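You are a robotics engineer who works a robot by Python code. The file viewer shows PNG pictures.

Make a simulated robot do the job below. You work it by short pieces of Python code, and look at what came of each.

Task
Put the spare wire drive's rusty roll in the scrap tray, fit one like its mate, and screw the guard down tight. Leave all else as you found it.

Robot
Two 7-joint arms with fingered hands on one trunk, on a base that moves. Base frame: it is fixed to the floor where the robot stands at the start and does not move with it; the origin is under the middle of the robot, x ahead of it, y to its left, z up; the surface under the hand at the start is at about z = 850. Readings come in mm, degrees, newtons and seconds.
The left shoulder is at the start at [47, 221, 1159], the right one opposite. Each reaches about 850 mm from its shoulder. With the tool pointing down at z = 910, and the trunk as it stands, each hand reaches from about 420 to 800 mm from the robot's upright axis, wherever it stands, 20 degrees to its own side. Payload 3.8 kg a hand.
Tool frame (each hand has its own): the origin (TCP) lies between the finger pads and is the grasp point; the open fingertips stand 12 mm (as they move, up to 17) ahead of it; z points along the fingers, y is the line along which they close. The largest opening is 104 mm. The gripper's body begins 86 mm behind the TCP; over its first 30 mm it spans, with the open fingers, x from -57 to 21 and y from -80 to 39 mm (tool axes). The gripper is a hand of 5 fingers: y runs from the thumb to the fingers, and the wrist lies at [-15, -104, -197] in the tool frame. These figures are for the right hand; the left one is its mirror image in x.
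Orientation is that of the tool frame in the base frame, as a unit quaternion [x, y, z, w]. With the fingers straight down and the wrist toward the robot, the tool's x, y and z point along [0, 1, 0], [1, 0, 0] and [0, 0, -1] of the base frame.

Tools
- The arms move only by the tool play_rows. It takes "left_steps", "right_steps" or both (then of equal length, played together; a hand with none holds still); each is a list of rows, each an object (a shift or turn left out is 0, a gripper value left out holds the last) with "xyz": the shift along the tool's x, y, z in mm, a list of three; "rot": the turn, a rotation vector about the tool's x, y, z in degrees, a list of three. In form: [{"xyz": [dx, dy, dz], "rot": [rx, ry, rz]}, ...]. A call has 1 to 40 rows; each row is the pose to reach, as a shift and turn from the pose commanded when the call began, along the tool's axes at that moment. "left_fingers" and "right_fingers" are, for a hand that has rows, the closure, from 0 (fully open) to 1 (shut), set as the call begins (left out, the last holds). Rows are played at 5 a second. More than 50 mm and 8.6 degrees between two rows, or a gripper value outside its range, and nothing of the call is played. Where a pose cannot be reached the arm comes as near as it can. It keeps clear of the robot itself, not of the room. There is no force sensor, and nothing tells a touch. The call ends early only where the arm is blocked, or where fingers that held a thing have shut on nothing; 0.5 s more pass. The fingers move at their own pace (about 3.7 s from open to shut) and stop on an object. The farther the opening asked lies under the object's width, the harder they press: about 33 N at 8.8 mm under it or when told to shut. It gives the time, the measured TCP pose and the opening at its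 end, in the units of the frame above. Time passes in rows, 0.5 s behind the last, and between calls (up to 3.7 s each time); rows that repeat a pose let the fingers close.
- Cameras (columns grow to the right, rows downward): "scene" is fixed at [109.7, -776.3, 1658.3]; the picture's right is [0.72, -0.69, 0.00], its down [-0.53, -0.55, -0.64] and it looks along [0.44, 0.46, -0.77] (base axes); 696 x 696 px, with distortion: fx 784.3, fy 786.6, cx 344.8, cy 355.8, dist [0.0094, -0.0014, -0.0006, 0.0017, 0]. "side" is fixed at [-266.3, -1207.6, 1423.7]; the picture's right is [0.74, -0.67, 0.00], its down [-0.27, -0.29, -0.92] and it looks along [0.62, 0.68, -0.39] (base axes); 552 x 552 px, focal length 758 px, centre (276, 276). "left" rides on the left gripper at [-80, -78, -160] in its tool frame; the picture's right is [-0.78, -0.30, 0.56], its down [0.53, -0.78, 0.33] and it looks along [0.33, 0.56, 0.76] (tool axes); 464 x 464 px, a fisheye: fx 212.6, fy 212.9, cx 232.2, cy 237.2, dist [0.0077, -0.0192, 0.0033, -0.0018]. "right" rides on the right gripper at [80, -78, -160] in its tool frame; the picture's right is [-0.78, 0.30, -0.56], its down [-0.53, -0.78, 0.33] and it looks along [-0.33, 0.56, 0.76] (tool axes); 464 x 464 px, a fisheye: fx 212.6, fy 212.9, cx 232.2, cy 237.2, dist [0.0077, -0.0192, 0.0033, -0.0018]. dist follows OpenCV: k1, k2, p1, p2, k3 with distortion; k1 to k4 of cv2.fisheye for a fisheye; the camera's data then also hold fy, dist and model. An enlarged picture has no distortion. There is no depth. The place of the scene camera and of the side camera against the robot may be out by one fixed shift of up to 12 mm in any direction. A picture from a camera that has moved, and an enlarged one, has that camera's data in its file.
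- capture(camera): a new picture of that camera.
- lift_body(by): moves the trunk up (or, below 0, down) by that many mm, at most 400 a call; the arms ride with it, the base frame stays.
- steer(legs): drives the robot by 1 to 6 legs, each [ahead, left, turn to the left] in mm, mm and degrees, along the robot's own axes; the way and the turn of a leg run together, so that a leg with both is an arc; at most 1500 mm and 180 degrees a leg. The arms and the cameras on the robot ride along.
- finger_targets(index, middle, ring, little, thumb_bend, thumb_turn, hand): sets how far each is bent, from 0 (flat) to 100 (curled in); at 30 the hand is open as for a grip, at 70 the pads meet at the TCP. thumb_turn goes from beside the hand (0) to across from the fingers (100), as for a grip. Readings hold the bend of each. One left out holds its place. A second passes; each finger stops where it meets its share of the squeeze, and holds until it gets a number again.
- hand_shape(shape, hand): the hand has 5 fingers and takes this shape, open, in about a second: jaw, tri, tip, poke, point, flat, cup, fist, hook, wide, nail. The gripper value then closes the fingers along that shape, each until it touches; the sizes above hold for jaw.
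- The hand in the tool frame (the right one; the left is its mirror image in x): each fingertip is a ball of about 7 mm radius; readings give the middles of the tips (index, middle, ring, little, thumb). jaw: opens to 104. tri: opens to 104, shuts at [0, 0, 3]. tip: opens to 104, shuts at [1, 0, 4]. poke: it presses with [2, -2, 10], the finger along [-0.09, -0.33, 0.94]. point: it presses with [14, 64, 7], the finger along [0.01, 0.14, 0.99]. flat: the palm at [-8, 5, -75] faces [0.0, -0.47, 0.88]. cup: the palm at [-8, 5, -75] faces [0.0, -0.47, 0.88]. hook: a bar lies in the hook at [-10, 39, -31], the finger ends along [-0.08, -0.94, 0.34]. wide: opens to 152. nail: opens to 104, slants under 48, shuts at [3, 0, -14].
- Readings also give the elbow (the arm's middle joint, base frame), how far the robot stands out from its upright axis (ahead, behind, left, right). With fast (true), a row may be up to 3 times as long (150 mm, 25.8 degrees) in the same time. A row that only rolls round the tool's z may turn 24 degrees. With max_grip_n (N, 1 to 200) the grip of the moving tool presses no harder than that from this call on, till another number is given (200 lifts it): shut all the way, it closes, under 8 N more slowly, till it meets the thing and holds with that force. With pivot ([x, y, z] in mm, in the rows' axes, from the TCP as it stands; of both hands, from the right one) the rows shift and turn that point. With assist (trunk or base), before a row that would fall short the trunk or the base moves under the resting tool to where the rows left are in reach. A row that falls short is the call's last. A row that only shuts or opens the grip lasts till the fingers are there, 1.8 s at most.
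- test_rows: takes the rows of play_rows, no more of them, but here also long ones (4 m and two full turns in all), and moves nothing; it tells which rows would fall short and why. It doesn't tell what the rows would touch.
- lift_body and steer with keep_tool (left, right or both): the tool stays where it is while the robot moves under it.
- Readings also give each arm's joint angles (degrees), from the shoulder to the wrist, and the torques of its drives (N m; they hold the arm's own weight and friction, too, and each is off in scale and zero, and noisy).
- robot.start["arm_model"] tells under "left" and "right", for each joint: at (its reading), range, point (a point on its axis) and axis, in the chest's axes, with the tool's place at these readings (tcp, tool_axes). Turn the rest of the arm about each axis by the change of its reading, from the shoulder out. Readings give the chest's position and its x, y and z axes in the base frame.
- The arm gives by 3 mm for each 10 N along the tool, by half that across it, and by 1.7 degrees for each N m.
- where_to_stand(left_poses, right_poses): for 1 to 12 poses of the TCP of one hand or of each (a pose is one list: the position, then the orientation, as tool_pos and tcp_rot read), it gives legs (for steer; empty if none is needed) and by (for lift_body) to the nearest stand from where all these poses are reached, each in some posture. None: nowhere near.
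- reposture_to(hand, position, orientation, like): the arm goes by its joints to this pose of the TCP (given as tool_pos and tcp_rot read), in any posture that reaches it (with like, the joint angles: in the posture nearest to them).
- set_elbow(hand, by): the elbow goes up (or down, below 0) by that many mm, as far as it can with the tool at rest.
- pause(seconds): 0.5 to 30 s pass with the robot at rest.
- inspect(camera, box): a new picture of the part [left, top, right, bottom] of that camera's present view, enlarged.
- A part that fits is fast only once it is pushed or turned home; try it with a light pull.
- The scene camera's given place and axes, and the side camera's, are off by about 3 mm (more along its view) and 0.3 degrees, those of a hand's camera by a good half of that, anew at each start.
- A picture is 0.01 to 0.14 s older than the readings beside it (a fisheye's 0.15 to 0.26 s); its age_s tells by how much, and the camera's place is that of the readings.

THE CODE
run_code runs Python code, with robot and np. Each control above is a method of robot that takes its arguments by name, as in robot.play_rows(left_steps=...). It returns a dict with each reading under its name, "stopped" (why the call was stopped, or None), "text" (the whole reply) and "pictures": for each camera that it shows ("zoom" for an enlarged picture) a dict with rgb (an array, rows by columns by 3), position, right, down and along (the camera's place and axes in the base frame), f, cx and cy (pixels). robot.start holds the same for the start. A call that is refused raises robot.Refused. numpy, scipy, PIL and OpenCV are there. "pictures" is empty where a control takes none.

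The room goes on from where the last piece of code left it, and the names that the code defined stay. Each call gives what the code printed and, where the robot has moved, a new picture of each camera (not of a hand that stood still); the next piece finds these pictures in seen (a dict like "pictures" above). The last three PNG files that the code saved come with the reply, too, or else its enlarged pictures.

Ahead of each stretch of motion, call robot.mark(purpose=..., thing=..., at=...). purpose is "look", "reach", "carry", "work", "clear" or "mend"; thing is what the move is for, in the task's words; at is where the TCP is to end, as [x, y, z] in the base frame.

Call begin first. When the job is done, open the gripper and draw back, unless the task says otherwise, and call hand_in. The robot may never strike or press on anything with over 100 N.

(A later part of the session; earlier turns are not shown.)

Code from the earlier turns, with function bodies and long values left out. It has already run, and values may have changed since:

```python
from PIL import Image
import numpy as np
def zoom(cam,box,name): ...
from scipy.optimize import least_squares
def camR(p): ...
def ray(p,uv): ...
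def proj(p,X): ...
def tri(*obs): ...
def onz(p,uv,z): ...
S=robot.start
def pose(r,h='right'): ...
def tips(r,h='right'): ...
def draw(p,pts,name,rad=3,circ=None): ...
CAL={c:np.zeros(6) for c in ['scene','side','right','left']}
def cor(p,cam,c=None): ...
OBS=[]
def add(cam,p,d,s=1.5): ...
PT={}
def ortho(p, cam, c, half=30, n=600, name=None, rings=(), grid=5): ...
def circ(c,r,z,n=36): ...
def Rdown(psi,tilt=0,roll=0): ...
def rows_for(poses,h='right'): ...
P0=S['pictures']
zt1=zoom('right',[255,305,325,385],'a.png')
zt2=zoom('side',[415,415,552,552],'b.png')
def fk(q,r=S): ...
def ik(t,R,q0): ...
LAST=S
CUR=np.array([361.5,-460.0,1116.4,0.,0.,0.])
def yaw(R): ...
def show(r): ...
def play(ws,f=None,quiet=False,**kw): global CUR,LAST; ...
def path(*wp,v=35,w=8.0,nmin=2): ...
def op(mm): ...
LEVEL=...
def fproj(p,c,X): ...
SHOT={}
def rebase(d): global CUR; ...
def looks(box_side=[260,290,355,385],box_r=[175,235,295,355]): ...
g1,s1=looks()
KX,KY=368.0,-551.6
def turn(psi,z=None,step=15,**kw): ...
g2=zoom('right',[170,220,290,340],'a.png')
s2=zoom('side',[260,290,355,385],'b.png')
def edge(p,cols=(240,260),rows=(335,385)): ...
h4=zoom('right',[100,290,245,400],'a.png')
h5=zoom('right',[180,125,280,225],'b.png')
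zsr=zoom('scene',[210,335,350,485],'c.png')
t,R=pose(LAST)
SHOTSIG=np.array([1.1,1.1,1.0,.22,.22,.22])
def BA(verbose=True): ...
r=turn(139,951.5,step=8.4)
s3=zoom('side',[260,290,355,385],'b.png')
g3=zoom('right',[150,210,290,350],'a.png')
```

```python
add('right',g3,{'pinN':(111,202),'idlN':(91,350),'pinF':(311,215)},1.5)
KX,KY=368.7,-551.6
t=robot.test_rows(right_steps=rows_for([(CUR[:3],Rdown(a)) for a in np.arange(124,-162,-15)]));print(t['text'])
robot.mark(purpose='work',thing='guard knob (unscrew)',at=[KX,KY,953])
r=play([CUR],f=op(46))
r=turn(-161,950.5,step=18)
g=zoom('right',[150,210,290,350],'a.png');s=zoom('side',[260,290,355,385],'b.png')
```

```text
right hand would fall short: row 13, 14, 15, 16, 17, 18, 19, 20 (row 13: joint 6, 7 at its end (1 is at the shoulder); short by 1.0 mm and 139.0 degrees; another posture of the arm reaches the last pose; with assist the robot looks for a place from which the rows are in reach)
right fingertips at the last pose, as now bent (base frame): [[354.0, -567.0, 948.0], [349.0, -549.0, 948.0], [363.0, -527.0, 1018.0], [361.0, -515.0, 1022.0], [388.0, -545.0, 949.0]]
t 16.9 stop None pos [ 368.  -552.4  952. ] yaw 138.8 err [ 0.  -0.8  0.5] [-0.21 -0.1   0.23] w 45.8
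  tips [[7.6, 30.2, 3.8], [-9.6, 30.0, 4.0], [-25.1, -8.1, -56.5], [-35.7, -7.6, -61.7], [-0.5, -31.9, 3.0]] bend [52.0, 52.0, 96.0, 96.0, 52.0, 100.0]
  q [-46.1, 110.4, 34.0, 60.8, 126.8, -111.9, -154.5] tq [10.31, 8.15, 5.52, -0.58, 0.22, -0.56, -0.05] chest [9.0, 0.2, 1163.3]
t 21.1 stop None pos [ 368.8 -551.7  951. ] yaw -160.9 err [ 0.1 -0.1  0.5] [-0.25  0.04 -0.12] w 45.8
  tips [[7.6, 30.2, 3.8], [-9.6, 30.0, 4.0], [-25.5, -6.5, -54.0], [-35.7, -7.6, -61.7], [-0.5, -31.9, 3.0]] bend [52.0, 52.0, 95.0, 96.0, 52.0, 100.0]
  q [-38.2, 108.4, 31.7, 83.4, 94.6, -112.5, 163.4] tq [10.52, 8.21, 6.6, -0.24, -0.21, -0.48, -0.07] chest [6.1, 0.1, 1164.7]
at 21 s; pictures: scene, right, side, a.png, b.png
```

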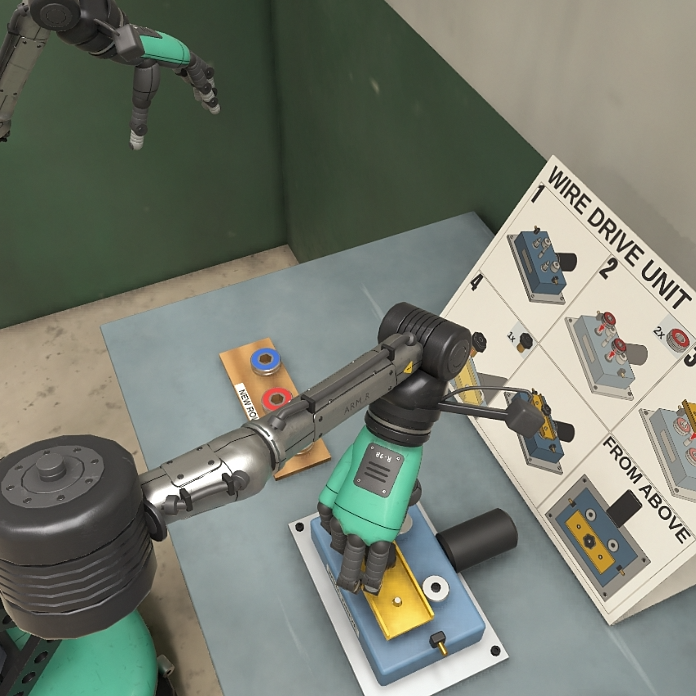

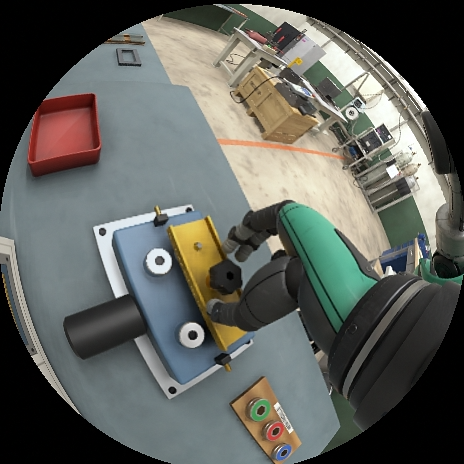

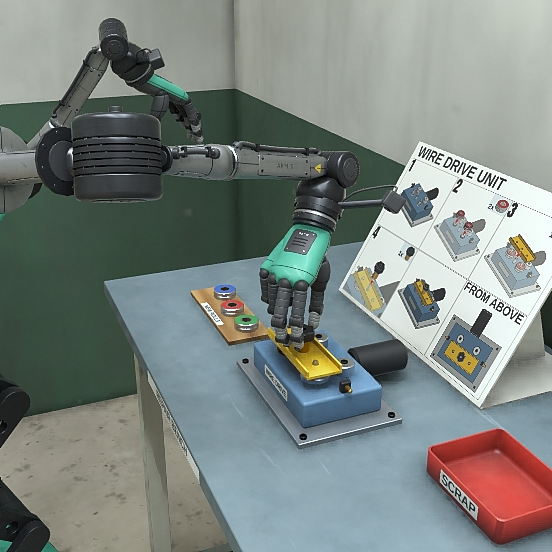

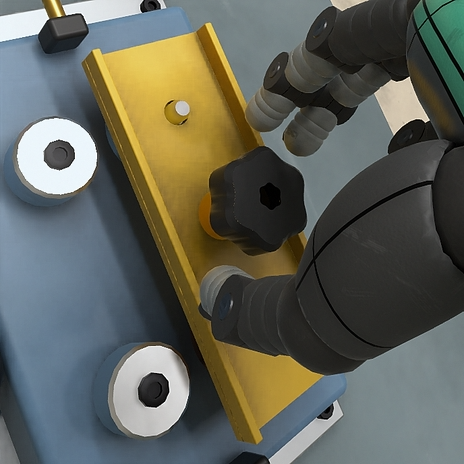

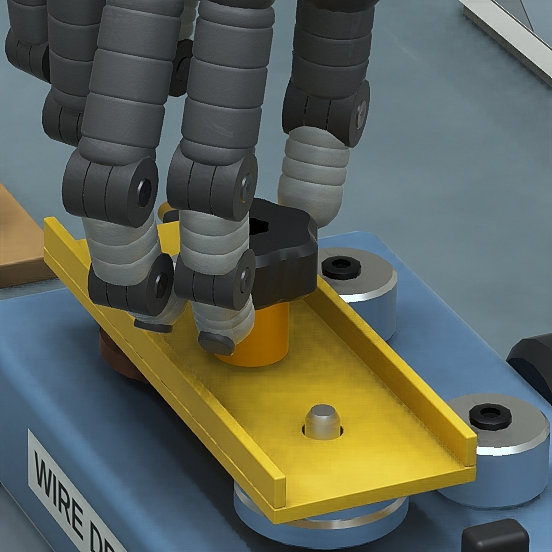

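```python
add('right',g,{'pinN':(183,108),'idlN':(59,154),'idlF':(155,390)},1.5)
def stem(p):
    a=p['rgb'][280:385,235:265].astype(float).mean(1);g=a[:,1]/a[:,0]
    idx=np.where((g<0.72)&(a[:,0]>90)&(a[:,2]<50))[0]
    i=idx.max();return 280+i+(0.72-g[i])/(g[i+1]-g[i])
print([stem(x) for x in(s1,s2,s3)])
def rise(p): return (stem(s1)-stem(p))*0.272
r=play([CUR],f=op(16))
r=turn(139,953,step=15)
s4=zoom('side',[260,290,355,385],'b.png');g4=zoom('right',[150,210,290,350],'a.png');c4=zoom('scene',[320,495,436,611],'c.png')
print(rise(s3),rise(s4))
```

```text
[np.float64(369.5480584913856), np.float64(367.3180664652568), np.float64(366.2643987332744)]
t 22.4 stop None pos [ 369.8 -552.   950.2] yaw -160.9 err [ 1.1 -0.4 -0.3] [-0.16 -0.03 -0.12] w 20.4
  tips [[10.3, 17.2, 3.6], [-11.4, 18.0, 2.9], [-24.6, -7.6, -60.2], [-35.8, -8.2, -66.9], [-0.3, -19.8, 3.0]] bend [62.0, 62.0, 98.0, 100.0, 60.0, 100.0]
  q [-38.3, 108.4, 31.8, 83.3, 94.6, -112.4, 163.3] tq [9.56, 8.56, 5.71, -0.04, -0.11, -0.89, -0.11] chest [6.5, 0.1, 1164.7]
t 27.2 stop None pos [ 368.4 -552.4  952.6] yaw 139.2 err [-0.3 -0.8 -0.4] [-0.15  0.06 -0.18] w 20.9
  tips [[9.4, 18.1, 4.2], [-7.8, 19.4, 3.8], [-24.4, -4.2, -66.4], [-36.6, -6.7, -70.9], [0.3, -20.9, 2.8]] bend [61.0, 61.0, 100.0, 100.0, 59.0, 100.0]
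  q [-41.2, 114.3, 22.6, 60.7, 132.8, -108.9, -157.3] tq [11.22, 9.94, 5.6, -2.08, -0.01, -0.55, -0.1] chest [7.8, -0.8, 1162.6]
0.8931554542062423 2.838184277907313
at 27 s; pictures: scene, right, side, b.png, a.png, c.png
```

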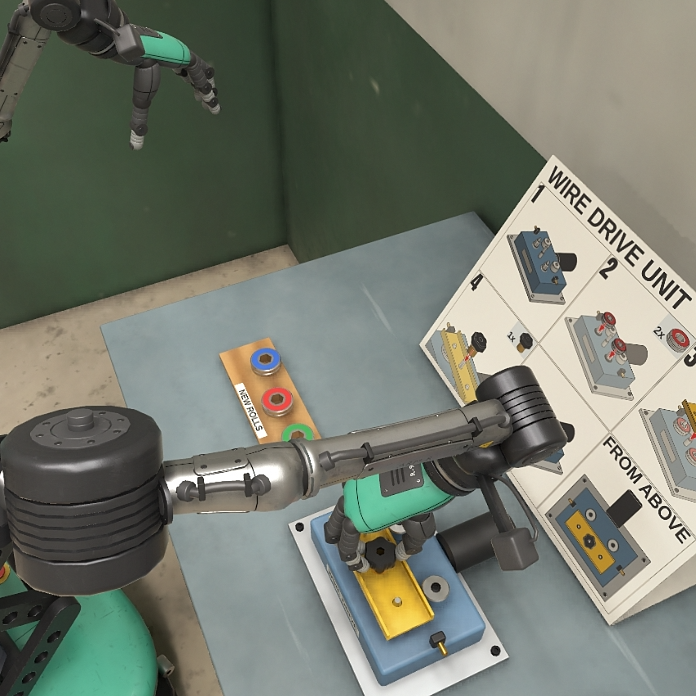

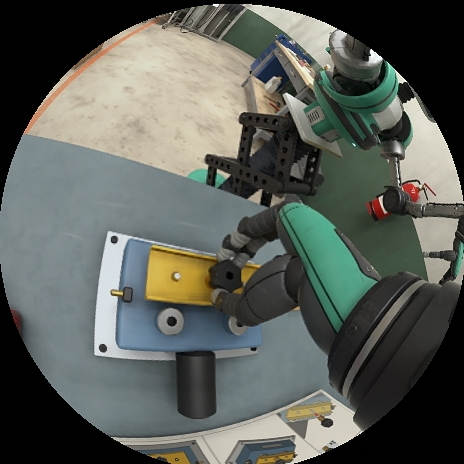

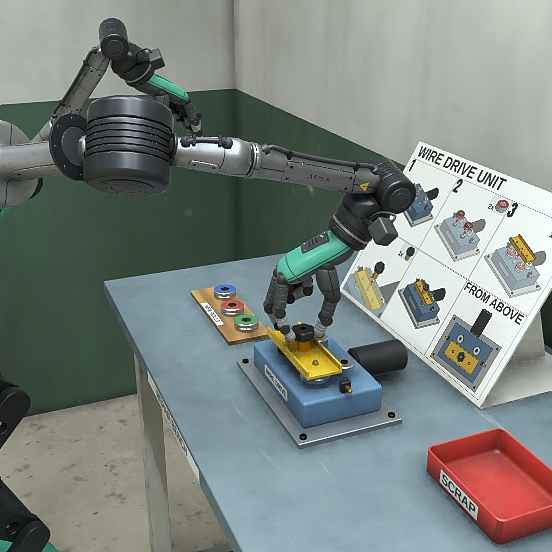

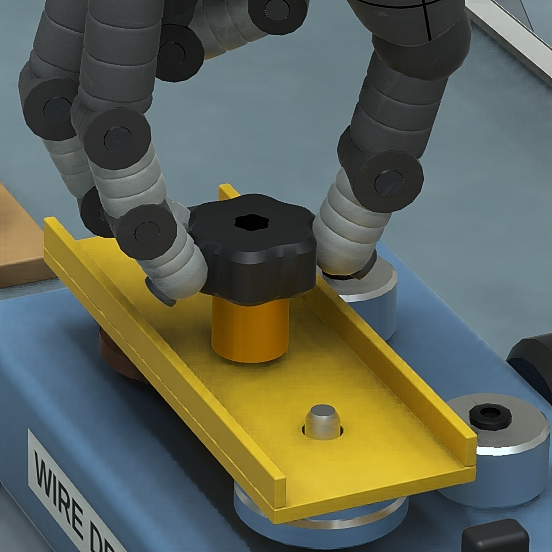

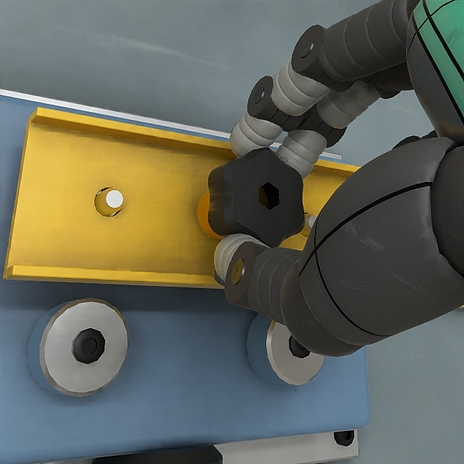

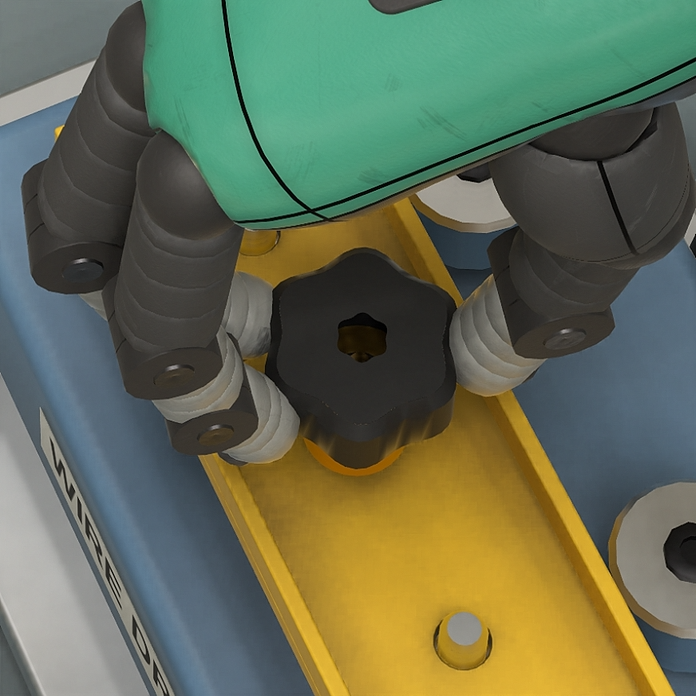

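```python
add('right',g4,{'pinN':(115,199),'idlN':(89,345),'scrD':(345,437)},1.5)
from scipy import ndimage as ndi
def hole(p):
    a=ndi.gaussian_filter(p['rgb'][120:250,225:280].astype(float).mean(2),1);m=a<14
    l,n=ndi.label(m);i=np.argmax(np.bincount(l.ravel())[1:])+1;y,x=np.nonzero(l==i);return np.array([x.mean()+225,y.mean()+120,len(x)])
print(hole(s3),hole(s4),(hole(s3)-hole(s4))[1]*0.265+0.85)
def rise(p): return (hole(s3)-hole(p))[1]*0.265+0.85
def stroke_up(h):
    play([CUR],f=op(46),quiet=True)
    turn(-161,949.3+h,step=18,quiet=True)
    play([CUR],f=op(16))
    turn(139,949.3+h+3.0,step=15)
    s=zoom('side',[260,290,355,385],'b.png');g=zoom('right',[150,210,290,350],'a.png');c=zoom('scene',[320,495,436,611],'c.png')
    print('rise',rise(s),hole(s));return s,g,c
s5,g5,c5=stroke_up(1.95)
```

```text
[251.35 226.03 391.  ] [251.26 222.09 389.  ] 1.8936120553060807
t 34.4 stop None pos [ 369.8 -552.2  951.6] yaw -160.8 err [ 1.1  -0.6   0.35] [ 0.    0.   -0.22] w 23.9
  tips [[8.9, 19.4, 2.5], [-8.7, 19.7, 3.6], [-25.0, -7.2, -60.7], [-35.8, -6.7, -67.2], [0.3, -19.9, 1.3]] bend [61.0, 62.0, 99.0, 100.0, 59.0, 100.0]
  q [-27.2, 120.3, 8.9, 83.6, 108.0, -101.3, 161.1] tq [10.87, 9.41, 4.39, -1.41, -0.67, -1.14, 0.01] chest [7.8, -0.6, 1164.2]
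t 39.8 stop None pos [ 368.4 -552.3  953. ] yaw 139.3 err [-0.3  -0.7  -1.25] [-0.06 -0.15 -0.29] w 21.9
  tips [[9.0, 18.0, 4.0], [-8.3, 19.7, 4.4], [-25.1, -4.6, -65.6], [-36.8, -5.5, -70.5], [-2.0, -20.2, 2.9]] bend [61.0, 61.0, 100.0, 100.0, 62.0, 100.0]
  q [122.5, 73.1, -127.6, 60.7, 119.4, -115.4, -152.2] tq [12.13, -6.28, 7.1, 0.42, 0.64, -0.61, -0.04] chest [7.2, -0.6, 1166.3]
rise 2.955767263427105 [251.28 218.08 391.  ]
at 40 s; pictures: scene, side, b.png, a.png, c.png
```

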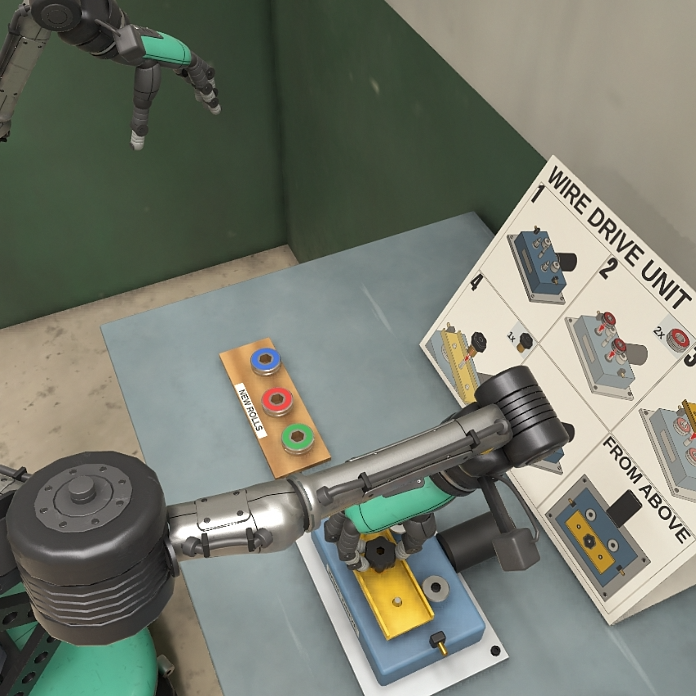

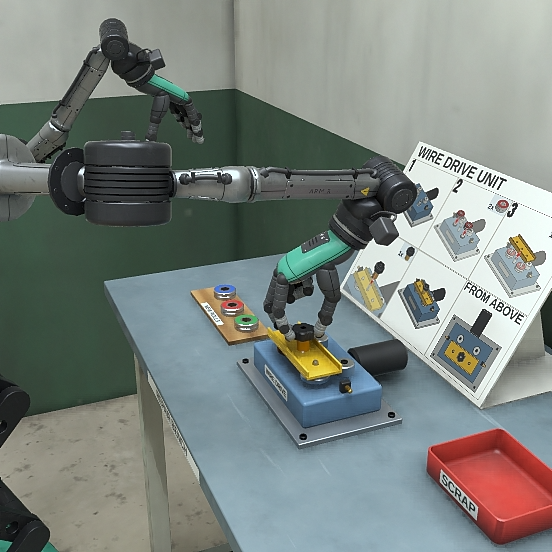

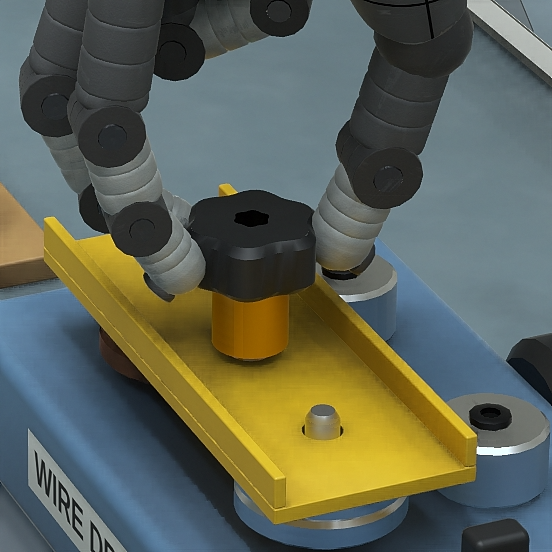

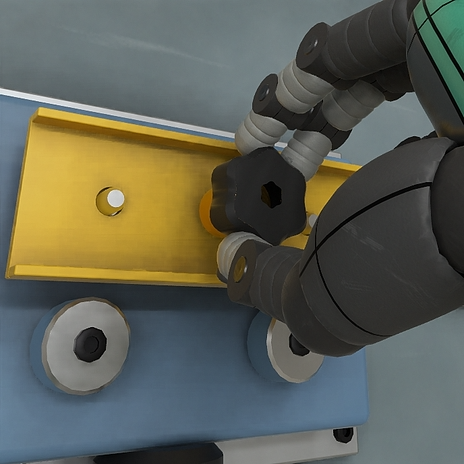

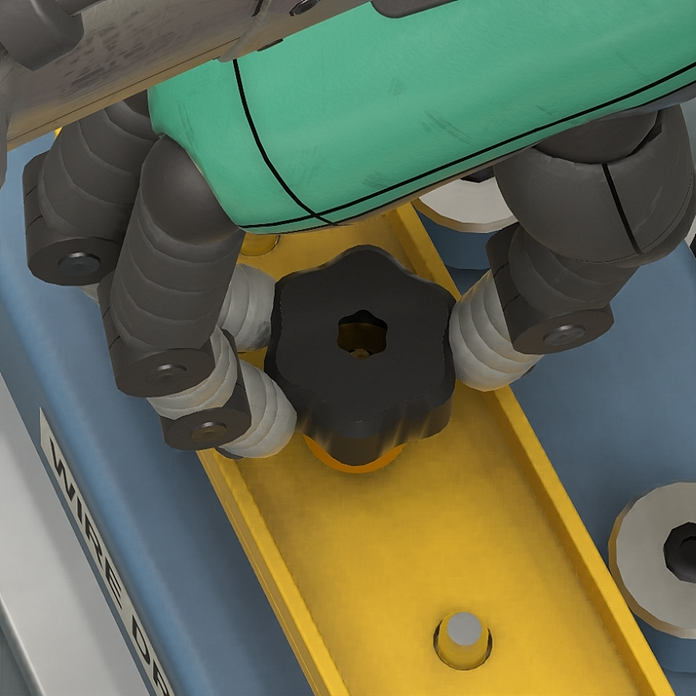

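```python
t=robot.test_rows(right_steps=[{'rot':[0,0,float(a)]} for a in np.arange(15,301,15)]);print(t['text'])
print([l for l in LAST['text'].split('\n') if 'allow' in l])
if 'every row' in t['text']:
    s6,g6,c6=stroke_up(2.96)
```

```text
every row is in reach
right fingertips at the last pose, as now bent (base frame): [[354.0, -567.0, 951.0], [348.0, -551.0, 951.0], [365.0, -527.0, 1020.0], [361.0, -516.0, 1025.0], [387.0, -544.0, 952.0]]
["right joints allow a turn about the tool's z of: [310.0, -20.0]"]
t 47.1 stop None pos [ 368.7 -550.8  952.7] yaw -160.9 err [0.   0.8  0.44] [-0.16 -0.03 -0.12] w 20.5
  tips [[10.0, 17.2, 3.9], [-6.4, 19.3, 3.8], [-24.4, -7.8, -61.0], [-35.5, -7.0, -66.3], [-0.8, -21.2, 3.1]] bend [61.0, 61.0, 99.0, 99.0, 59.0, 100.0]
  q [135.6, 74.5, -138.3, 83.7, 90.9, -115.9, 163.6] tq [10.43, -7.61, 6.68, -0.55, -0.82, -0.65, 0.0] chest [8.6, 0.7, 1163.6]
t 51.8 stop None pos [ 368.2 -551.8  953.8] yaw 139.2 err [-0.5  -0.2  -1.46] [-0.26  0.01 -0.18] w 21.4
  tips [[8.3, 18.5, 3.9], [-7.5, 19.0, 4.6], [-25.9, -3.3, -64.6], [-37.0, -5.3, -70.9], [-1.9, -21.2, 3.5]] bend [61.0, 61.0, 100.0, 100.0, 59.0, 100.0]
  q [121.6, 73.0, -126.5, 60.4, 119.2, -115.7, -152.1] tq [12.09, -6.44, 6.36, -0.6, 0.01, -0.64, 0.0] chest [7.0, -0.7, 1165.6]
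rise 4.046919528681033 [251.48 213.96 392.  ]
at 52 s; pictures: scene, side, b.png, a.png, c.png
```

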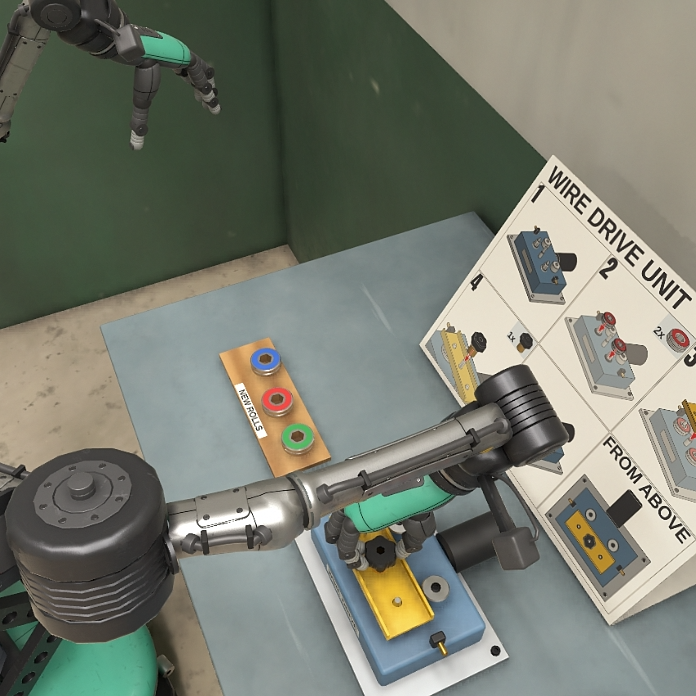

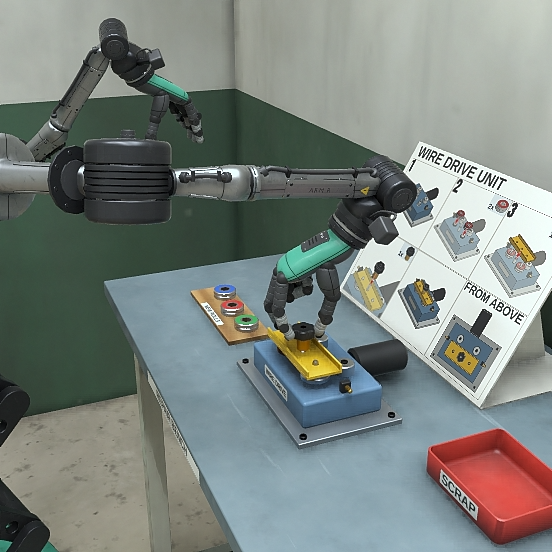

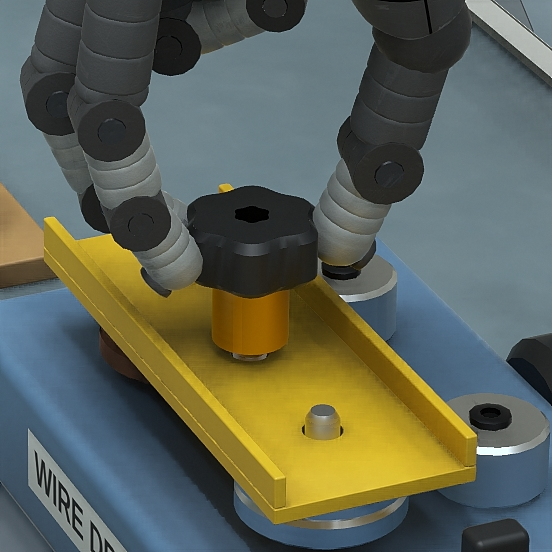

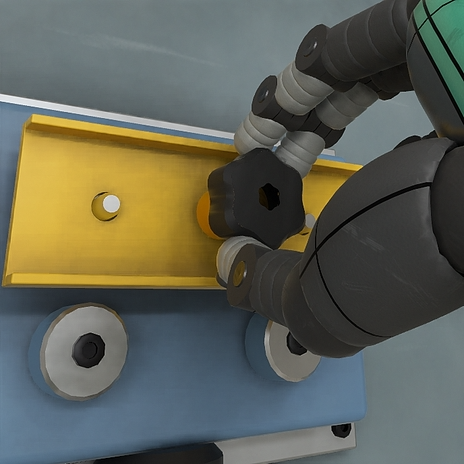

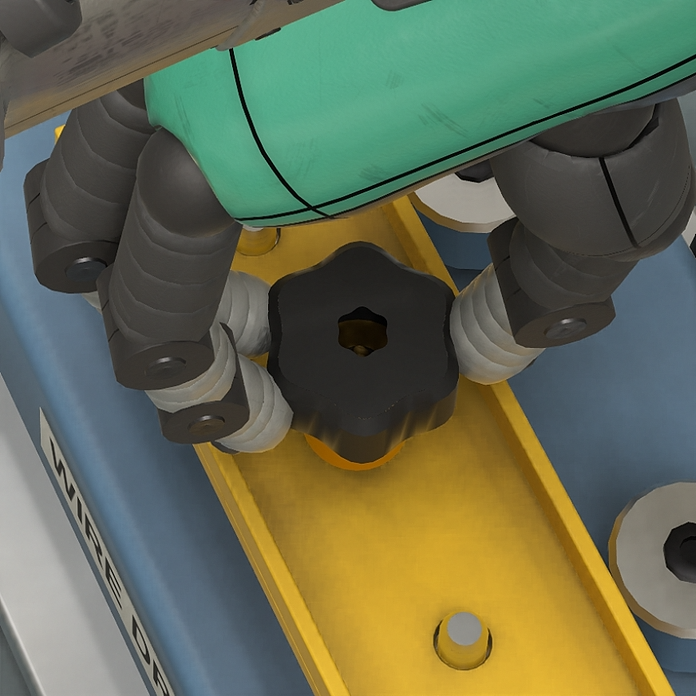

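```python
h=4.05
for i in range(2):
    s7,g7,c7=stroke_up(h)
    hn=rise(s7);d=hn-h;h=hn
    if abs(d-1.05)>0.25 or LAST['stopped']: break
print(h,d)
```

```text
t 59.4 stop None pos [ 368.1 -552.   954. ] yaw -160.9 err [-0.6  -0.4   0.65] [ 0.25 -0.04 -0.12] w 20.8
  tips [[8.1, 18.8, 4.1], [-8.8, 18.0, 4.3], [-24.8, -7.2, -62.2], [-36.2, -8.4, -68.2], [0.3, -20.9, 3.0]] bend [61.0, 62.0, 100.0, 100.0, 59.0, 100.0]
  q [137.9, 73.8, -141.3, 83.6, 91.9, -115.0, 163.5] tq [10.17, -7.41, 6.22, 0.01, -0.57, -0.79, 0.03] chest [7.7, 0.0, 1163.4]
t 64.0 stop None pos [ 370.2 -552.1  957.5] yaw 139.2 err [ 1.5  -0.5   1.15] [-0.06 -0.15 -0.18] w 21.8
  tips [[8.1, 18.8, 4.1], [-7.8, 19.1, 4.5], [-25.5, -4.7, -65.3], [-37.4, -4.8, -70.9], [-0.8, -20.7, 2.3]] bend [61.0, 61.0, 100.0, 100.0, 59.0, 100.0]
  q [124.4, 72.8, -129.5, 60.6, 120.1, -115.6, -152.3] tq [10.08, -6.54, 6.0, 0.1, 0.07, -0.52, -0.07] chest [7.3, -0.2, 1164.9]
rise 6.589257273423603 [251.26 204.37 394.  ]
6.589257273423603 2.539257273423603
at 64 s; pictures: scene, right, side, b.png, a.png, c.png
```

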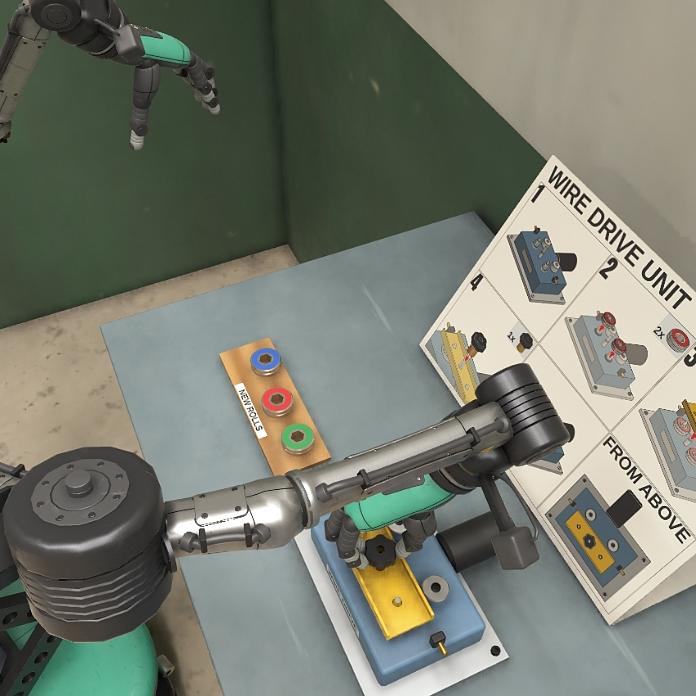

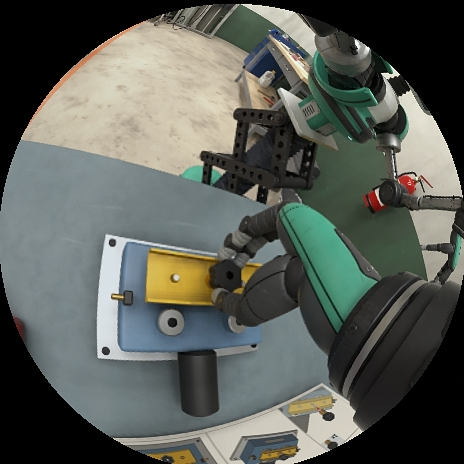

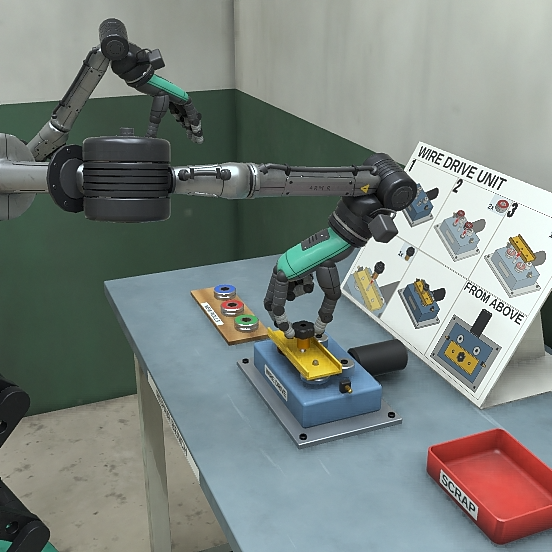

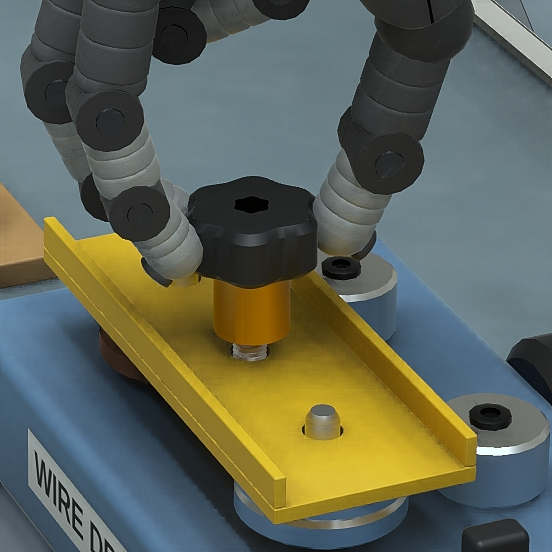

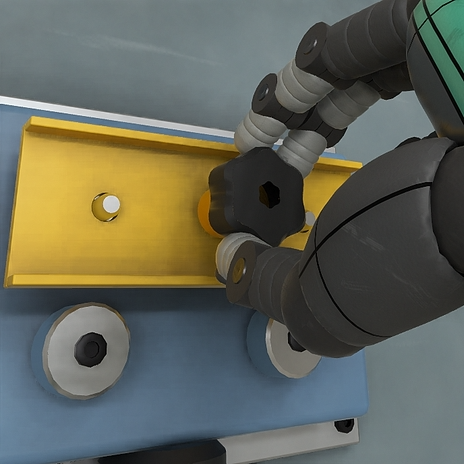

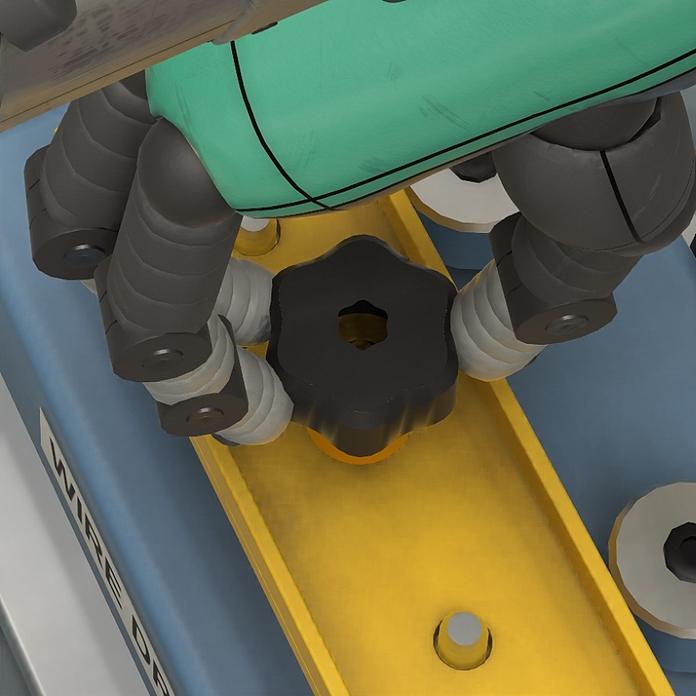

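```python
U=np.array([0.940,-0.340,0]);V=np.array([0.340,0.940,0]);O=np.array([368.9,-552.1,0])
def uv(u,v,z): return O+u*U+v*V+[0,0,z]
for a in [(95,185),(95,230),(110,260),(-105,130),(-118,0)]:
    X=uv(*a,850);print(a,X,proj(cor(P0['side'],'side'),X),proj(cor(P0['scene'],'scene'),X))
def test(ws):
    ws=[np.r_[w,np.zeros(6-len(w))] for w in ws]
    rows=rows_for([(w[:3],Rdown(*w[3:])) for w in ws])
    for r_,w in zip(rows,ws):
        if abs(w[3]-CUR[3])>180:
            v=np.array(r_['rot']);n=np.linalg.norm(v);r_['rot']=list(v/n*(n-360))
    t=robot.test_rows(right_steps=rows)['text'].split('\n')[0];print(len(ws),t);return 'every row' in t
KP=uv(95,215,0)
ws=path([KX,KY,985,139],[KP[0],KP[1],960,45],[KP[0],KP[1],885,40]);test(ws)
for n,a,b in [('trayFL',(141,211),(57,130)),('trayFR',(203,71),(345,56)),('trayNL',(273,364),(345,428))]:
    print(n,*tri((cor(zt1,'right'),a),(cor(zt2,'side'),b)))
```

```text
(95, 185) [ 521.1 -410.5  850. ] [[308.54 327.11]] [[380.61 434.42]]
(95, 230) [ 536.4 -368.2  850. ] [[297.51 316.01]] [[365.13 407.66]]
(110, 260) [ 560.7 -345.1  850. ] [[298.38 307.55]] [[365.7  386.84]]
(-105, 130) [ 314.4 -394.2  850. ] [[202.94 365.59]] [[243.4  531.33]]
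(-118, 0) [ 257.98 -511.98  850.  ] [[222.62 412.11]] [[273.87 640.86]]
16 every row is in reach
trayFL [ 360.2  -775.27  884.01] [0.15, 0.15]
trayFR [ 456.51 -811.24  884.05] [0.52, 0.52]
trayNL [ 313.21 -902.37  883.89] [0.62, 0.62]
at 64 s; pictures: scene, side
```

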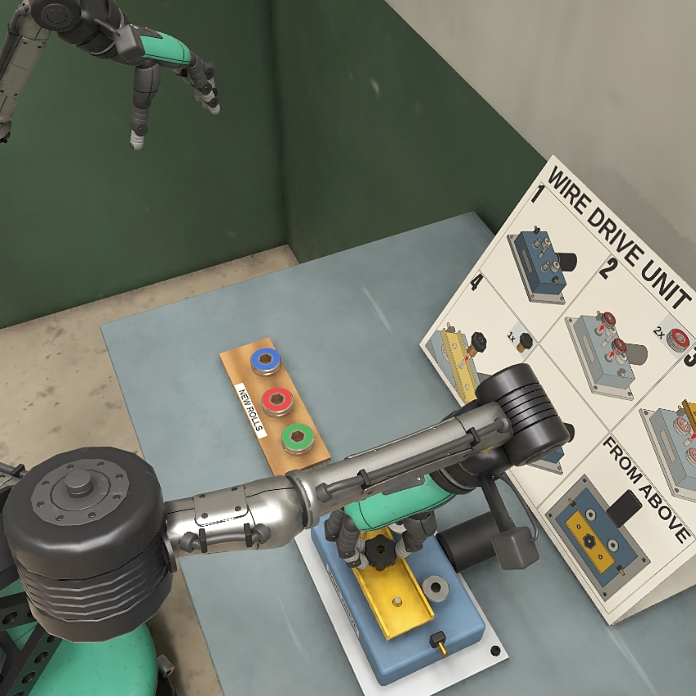

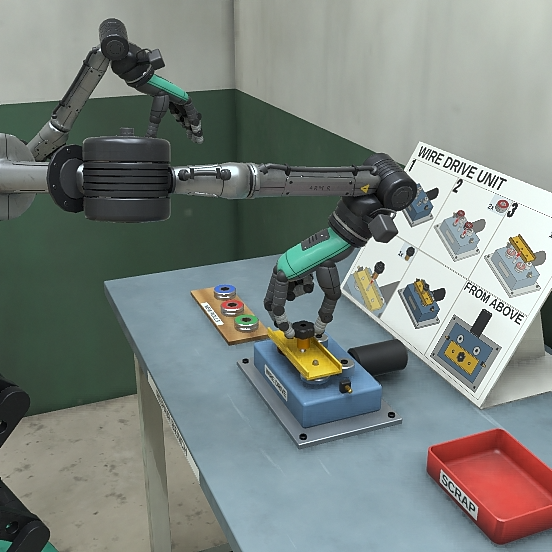

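```python
KP=uv(100,225,0)
robot.mark(purpose='carry',thing='guard knob',at=[float(KP[0]),float(KP[1]),880])
r=play(path([KX,KY,986,139],v=6))
s8=zoom('side',[260,290,355,385],'b.png');g8=zoom('right',[150,210,290,350],'a.png');c8=zoom('scene',[320,495,436,611],'c.png')
```

```text
t 65.7 stop None pos [ 369.2 -551.   984.9] yaw 138.9 err [ 0.5  0.6 -1.1] [ 0.66 -0.08  0.07] w 21.2
  tips [[8.1, 18.8, 4.1], [-8.2, 17.4, 3.6], [-25.5, -4.7, -65.3], [-37.4, -4.8, -70.9], [0.5, -21.2, 3.3]] bend [61.0, 61.0, 100.0, 100.0, 59.0, 100.0]
  q [138.4, 69.8, -145.9, 61.4, 125.6, -115.1, -152.8] tq [10.39, -9.04, 5.82, -0.46, 0.21, -0.58, -0.04] chest [7.6, -0.5, 1164.9]
at 66 s; pictures: scene, right, side, b.png, a.png, c.png
```

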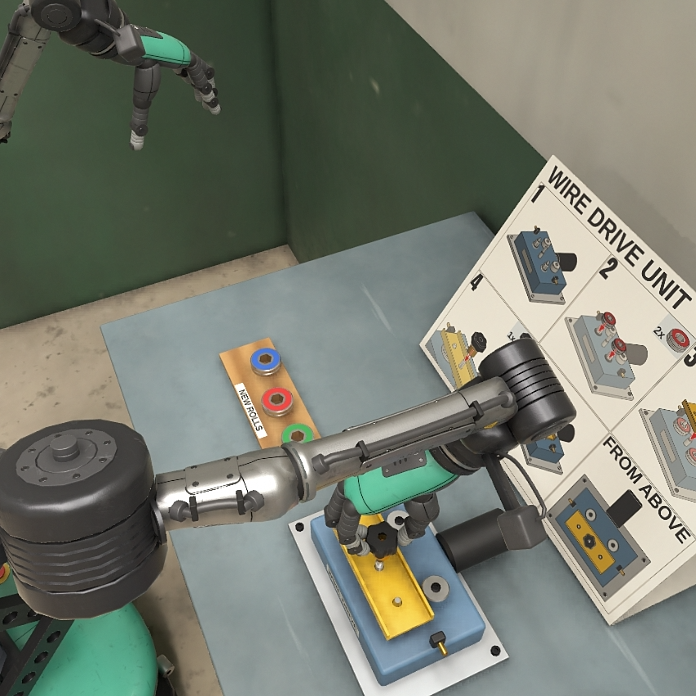

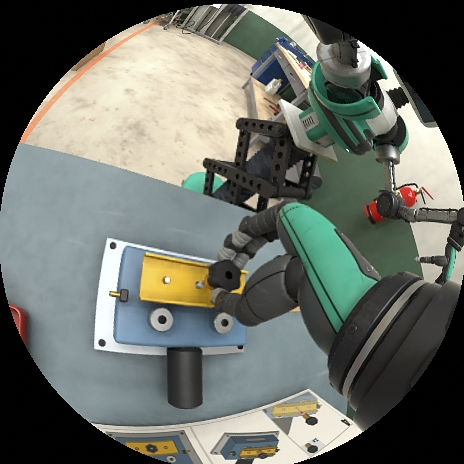

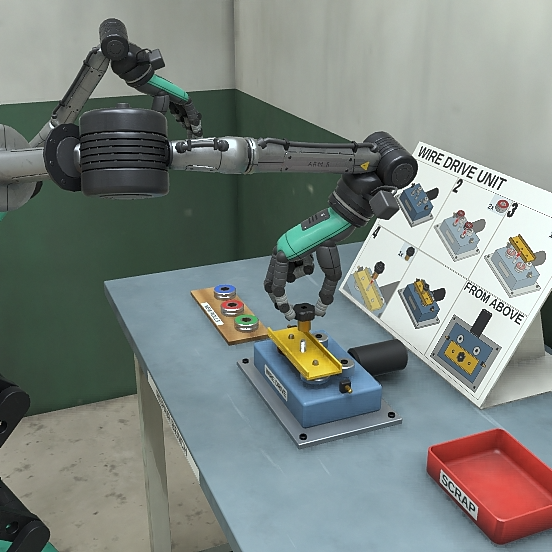

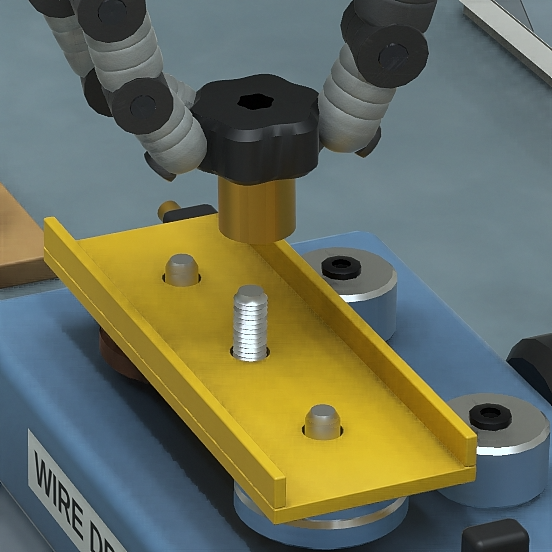

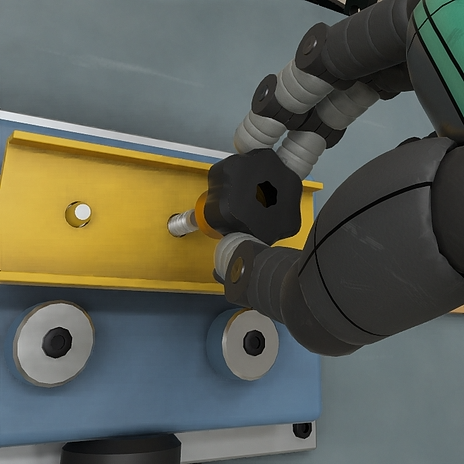

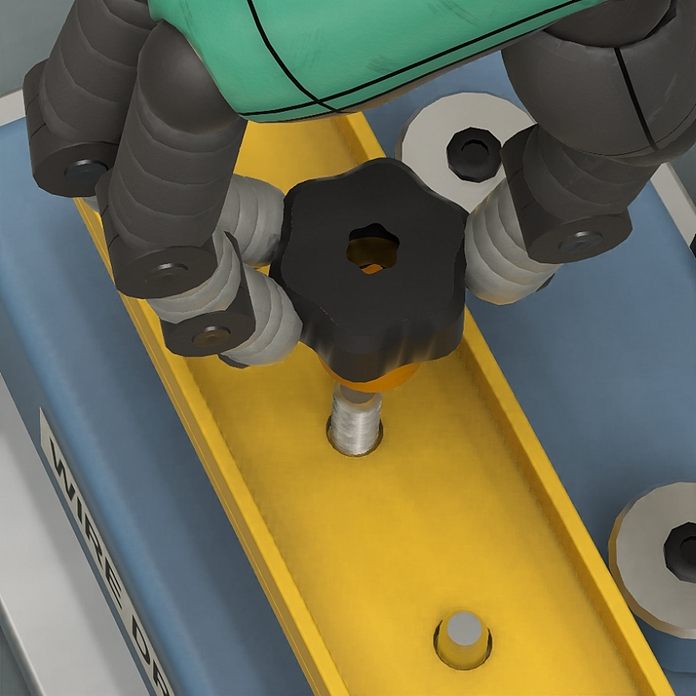

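```python
print('knob',*tri((cor(s8,'side'),(255,101)),(cor(c8,'scene'),(373,248))))
print('floor hole',*tri((cor(s8,'side'),(250,352)),(cor(c8,'scene'),(355,431))))
print('floor hole N',*tri((cor(s8,'side'),(322.5,430)),(cor(c8,'scene'),(463,645))))
def onaxis(p,uv_,xy):
    o,d=ray(p,uv_);s=(np.array(xy[:2])-o[:2])@d[:2]/(d[:2]@d[:2]);return o+s*d
print('stud top',onaxis(cor(s8,'side'),(250,290),O))
add('right',g8,{'pinN':(83,212),'idlN':(58,342),'idlF':(255,342),'scrD':(303,430)},1.5)
add('side',s8,{'pinF':(182,258),'pinN':(323,410)},2)
ws=path([KP[0]-30,KP[1]-32,965,62],[KP[0],KP[1],886,45],v=28)
if test(ws): r=play(ws)
def box(cam,X,half):
    p=robot.capture(camera=cam)['pictures'][cam] if cam=='right' else P0[cam]
    u,v=proj(cor(p,cam),X)[0];n=p['rgb'].shape[0]
    u=np.clip(u,half,n-half);v=np.clip(v,half,n-half)
    return [int(u-half),int(v-half),int(u-half)+2*half,int(v-half)+2*half]
def look3(X,hr=60,hs=46,hc=58):
    return zoom('right',box('right',X,hr),'a.png'),zoom('side',box('side',X,hs),'b.png'),zoom('scene',box('scene',X,hc),'c.png')
g9,s9,c9=look3([KP[0],KP[1],870])
draw(cor(s9,'side'),np.r_[circ(KP,9,850),[[KP[0],KP[1],889]]],'b.png',rad=1)
```

```text
knob [ 369.21 -552.26  985.29] [0.1, 0.1]
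floor hole [ 369.05 -552.02  919.7 ] [0.02, 0.02]
floor hole N [ 354.87 -590.23  920.31] [0.04, 0.04]
stud top [ 368.78 -551.98  936.28]
14 every row is in reach
t 69.1 stop None pos [ 539.8 -374.3  884.8] yaw 45.1 err [ 0.4  0.3 -1.2] [ 0.15  0.06 -0.08] w 21.7
  tips [[10.3, 18.2, 4.5], [-8.2, 17.4, 3.6], [-25.5, -4.7, -65.3], [-37.4, -4.8, -70.9], [1.2, -21.2, 2.8]] bend [61.0, 62.0, 100.0, 100.0, 59.0, 100.0]
  q [112.8, 71.9, -122.0, 85.3, 124.7, -45.0, -49.2] tq [12.34, -2.33, 8.02, 0.75, 0.39, 0.59, -0.04] chest [7.7, 0.4, 1164.0]
at 69 s; pictures: scene, right, side, a.png, c.png, b.png
```

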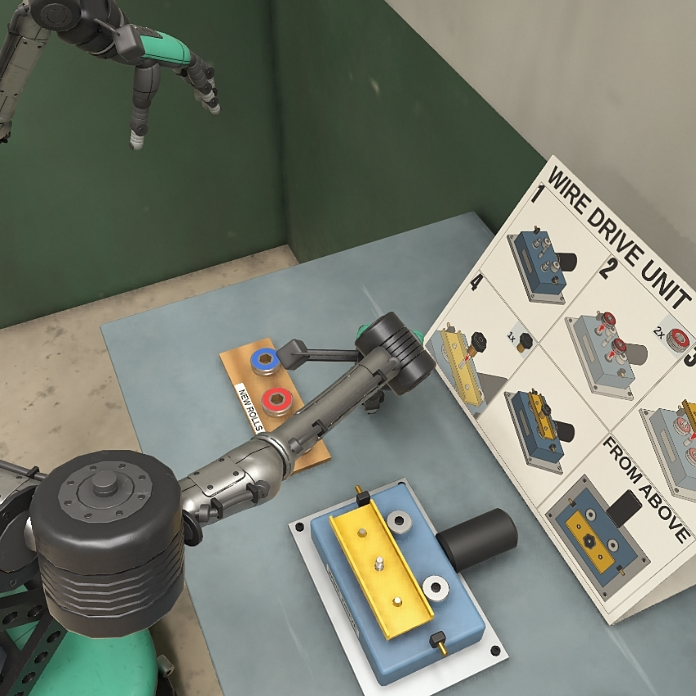

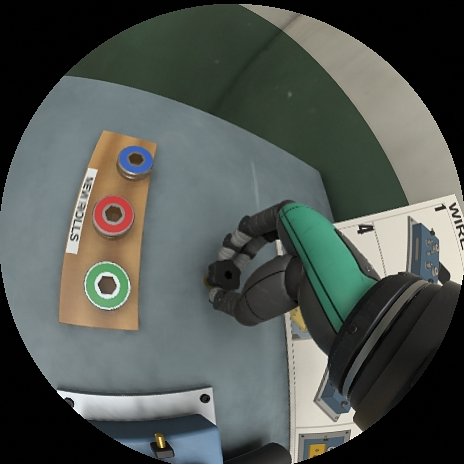

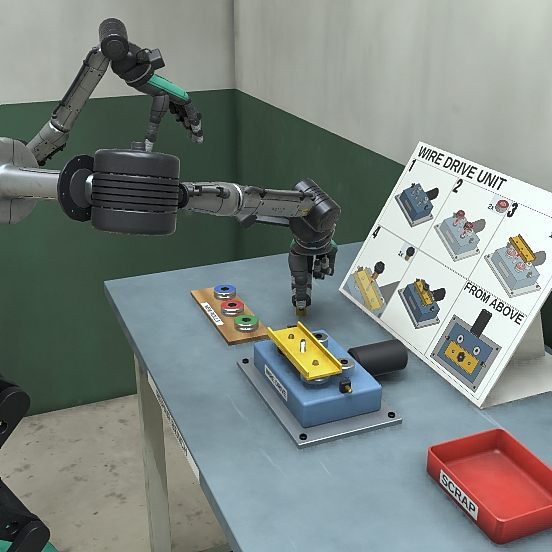

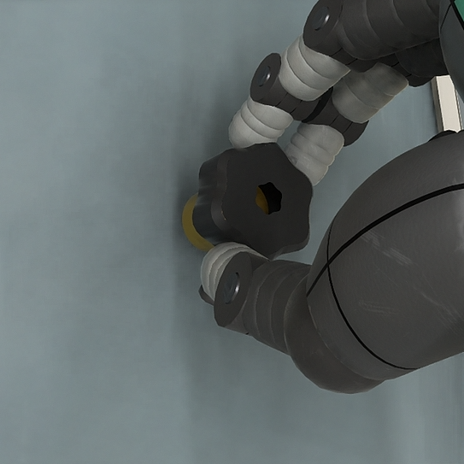

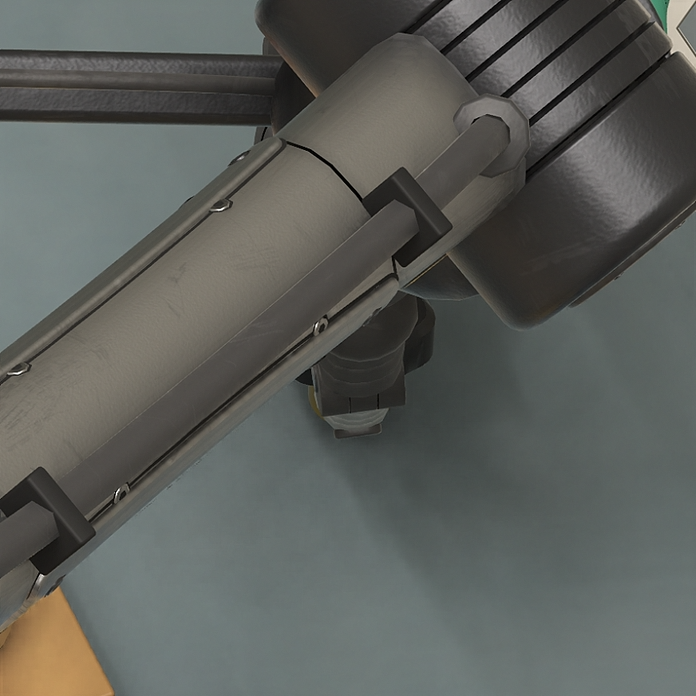

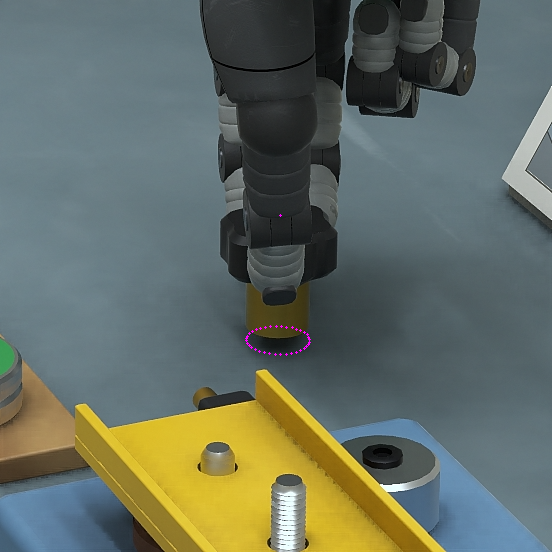

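```python
hr_=zoom('right',[55,125,175,335],'c.png')
r=play(path([KP[0],KP[1],880.3,45],v=3))
s10=zoom('side',box('side',[KP[0],KP[1],870],46),'a.png')
robot.mark(purpose='clear',thing='guard knob',at=[float(KP[0]),float(KP[1]),880.3])
r=play([CUR],f=op(48))
g11=zoom('right',box('right',[KP[0],KP[1],870],60),'x.png')
s11=zoom('side',box('side',[KP[0],KP[1],870],46),'b.png')
Image.fromarray(hr_['rgb']).save('c.png')
```

```text
t 70.0 stop None pos [ 539.7 -375.6  880.5] yaw 45.1 err [ 0.3 -1.   0.2] [ 0.04  0.11 -0.08] w 21.9
  tips [[8.7, 18.5, 4.3], [-9.5, 17.7, 4.4], [-25.5, -4.7, -65.3], [-37.4, -4.8, -70.9], [0.8, -20.8, 3.3]] bend [62.0, 62.0, 100.0, 100.0, 60.0, 100.0]
  q [112.0, 71.8, -121.8, 84.9, 125.1, -44.5, -49.9] tq [12.42, -2.39, 8.01, 0.49, 0.37, 0.59, -0.07] chest [7.8, 0.5, 1164.0]
t 71.7 stop None pos [ 539.5 -375.7  880.7] yaw 45.1 err [ 0.1 -1.1  0.4] [ 0.15  0.06 -0.08] w 47.9
  tips [[9.3, 31.2, 3.5], [-9.6, 30.0, 3.6], [-25.0, -6.8, -56.9], [-36.4, -6.9, -62.5], [0.3, -31.4, 3.1]] bend [51.0, 51.0, 96.0, 97.0, 51.0, 100.0]
  q [112.0, 71.8, -121.8, 84.9, 125.1, -44.5, -49.9] tq [12.06, -2.63, 7.63, 0.63, 0.32, 0.53, -0.08] chest [7.7, 0.4, 1164.0]
at 72 s; pictures: scene, right, side, x.png, b.png, c.png
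```

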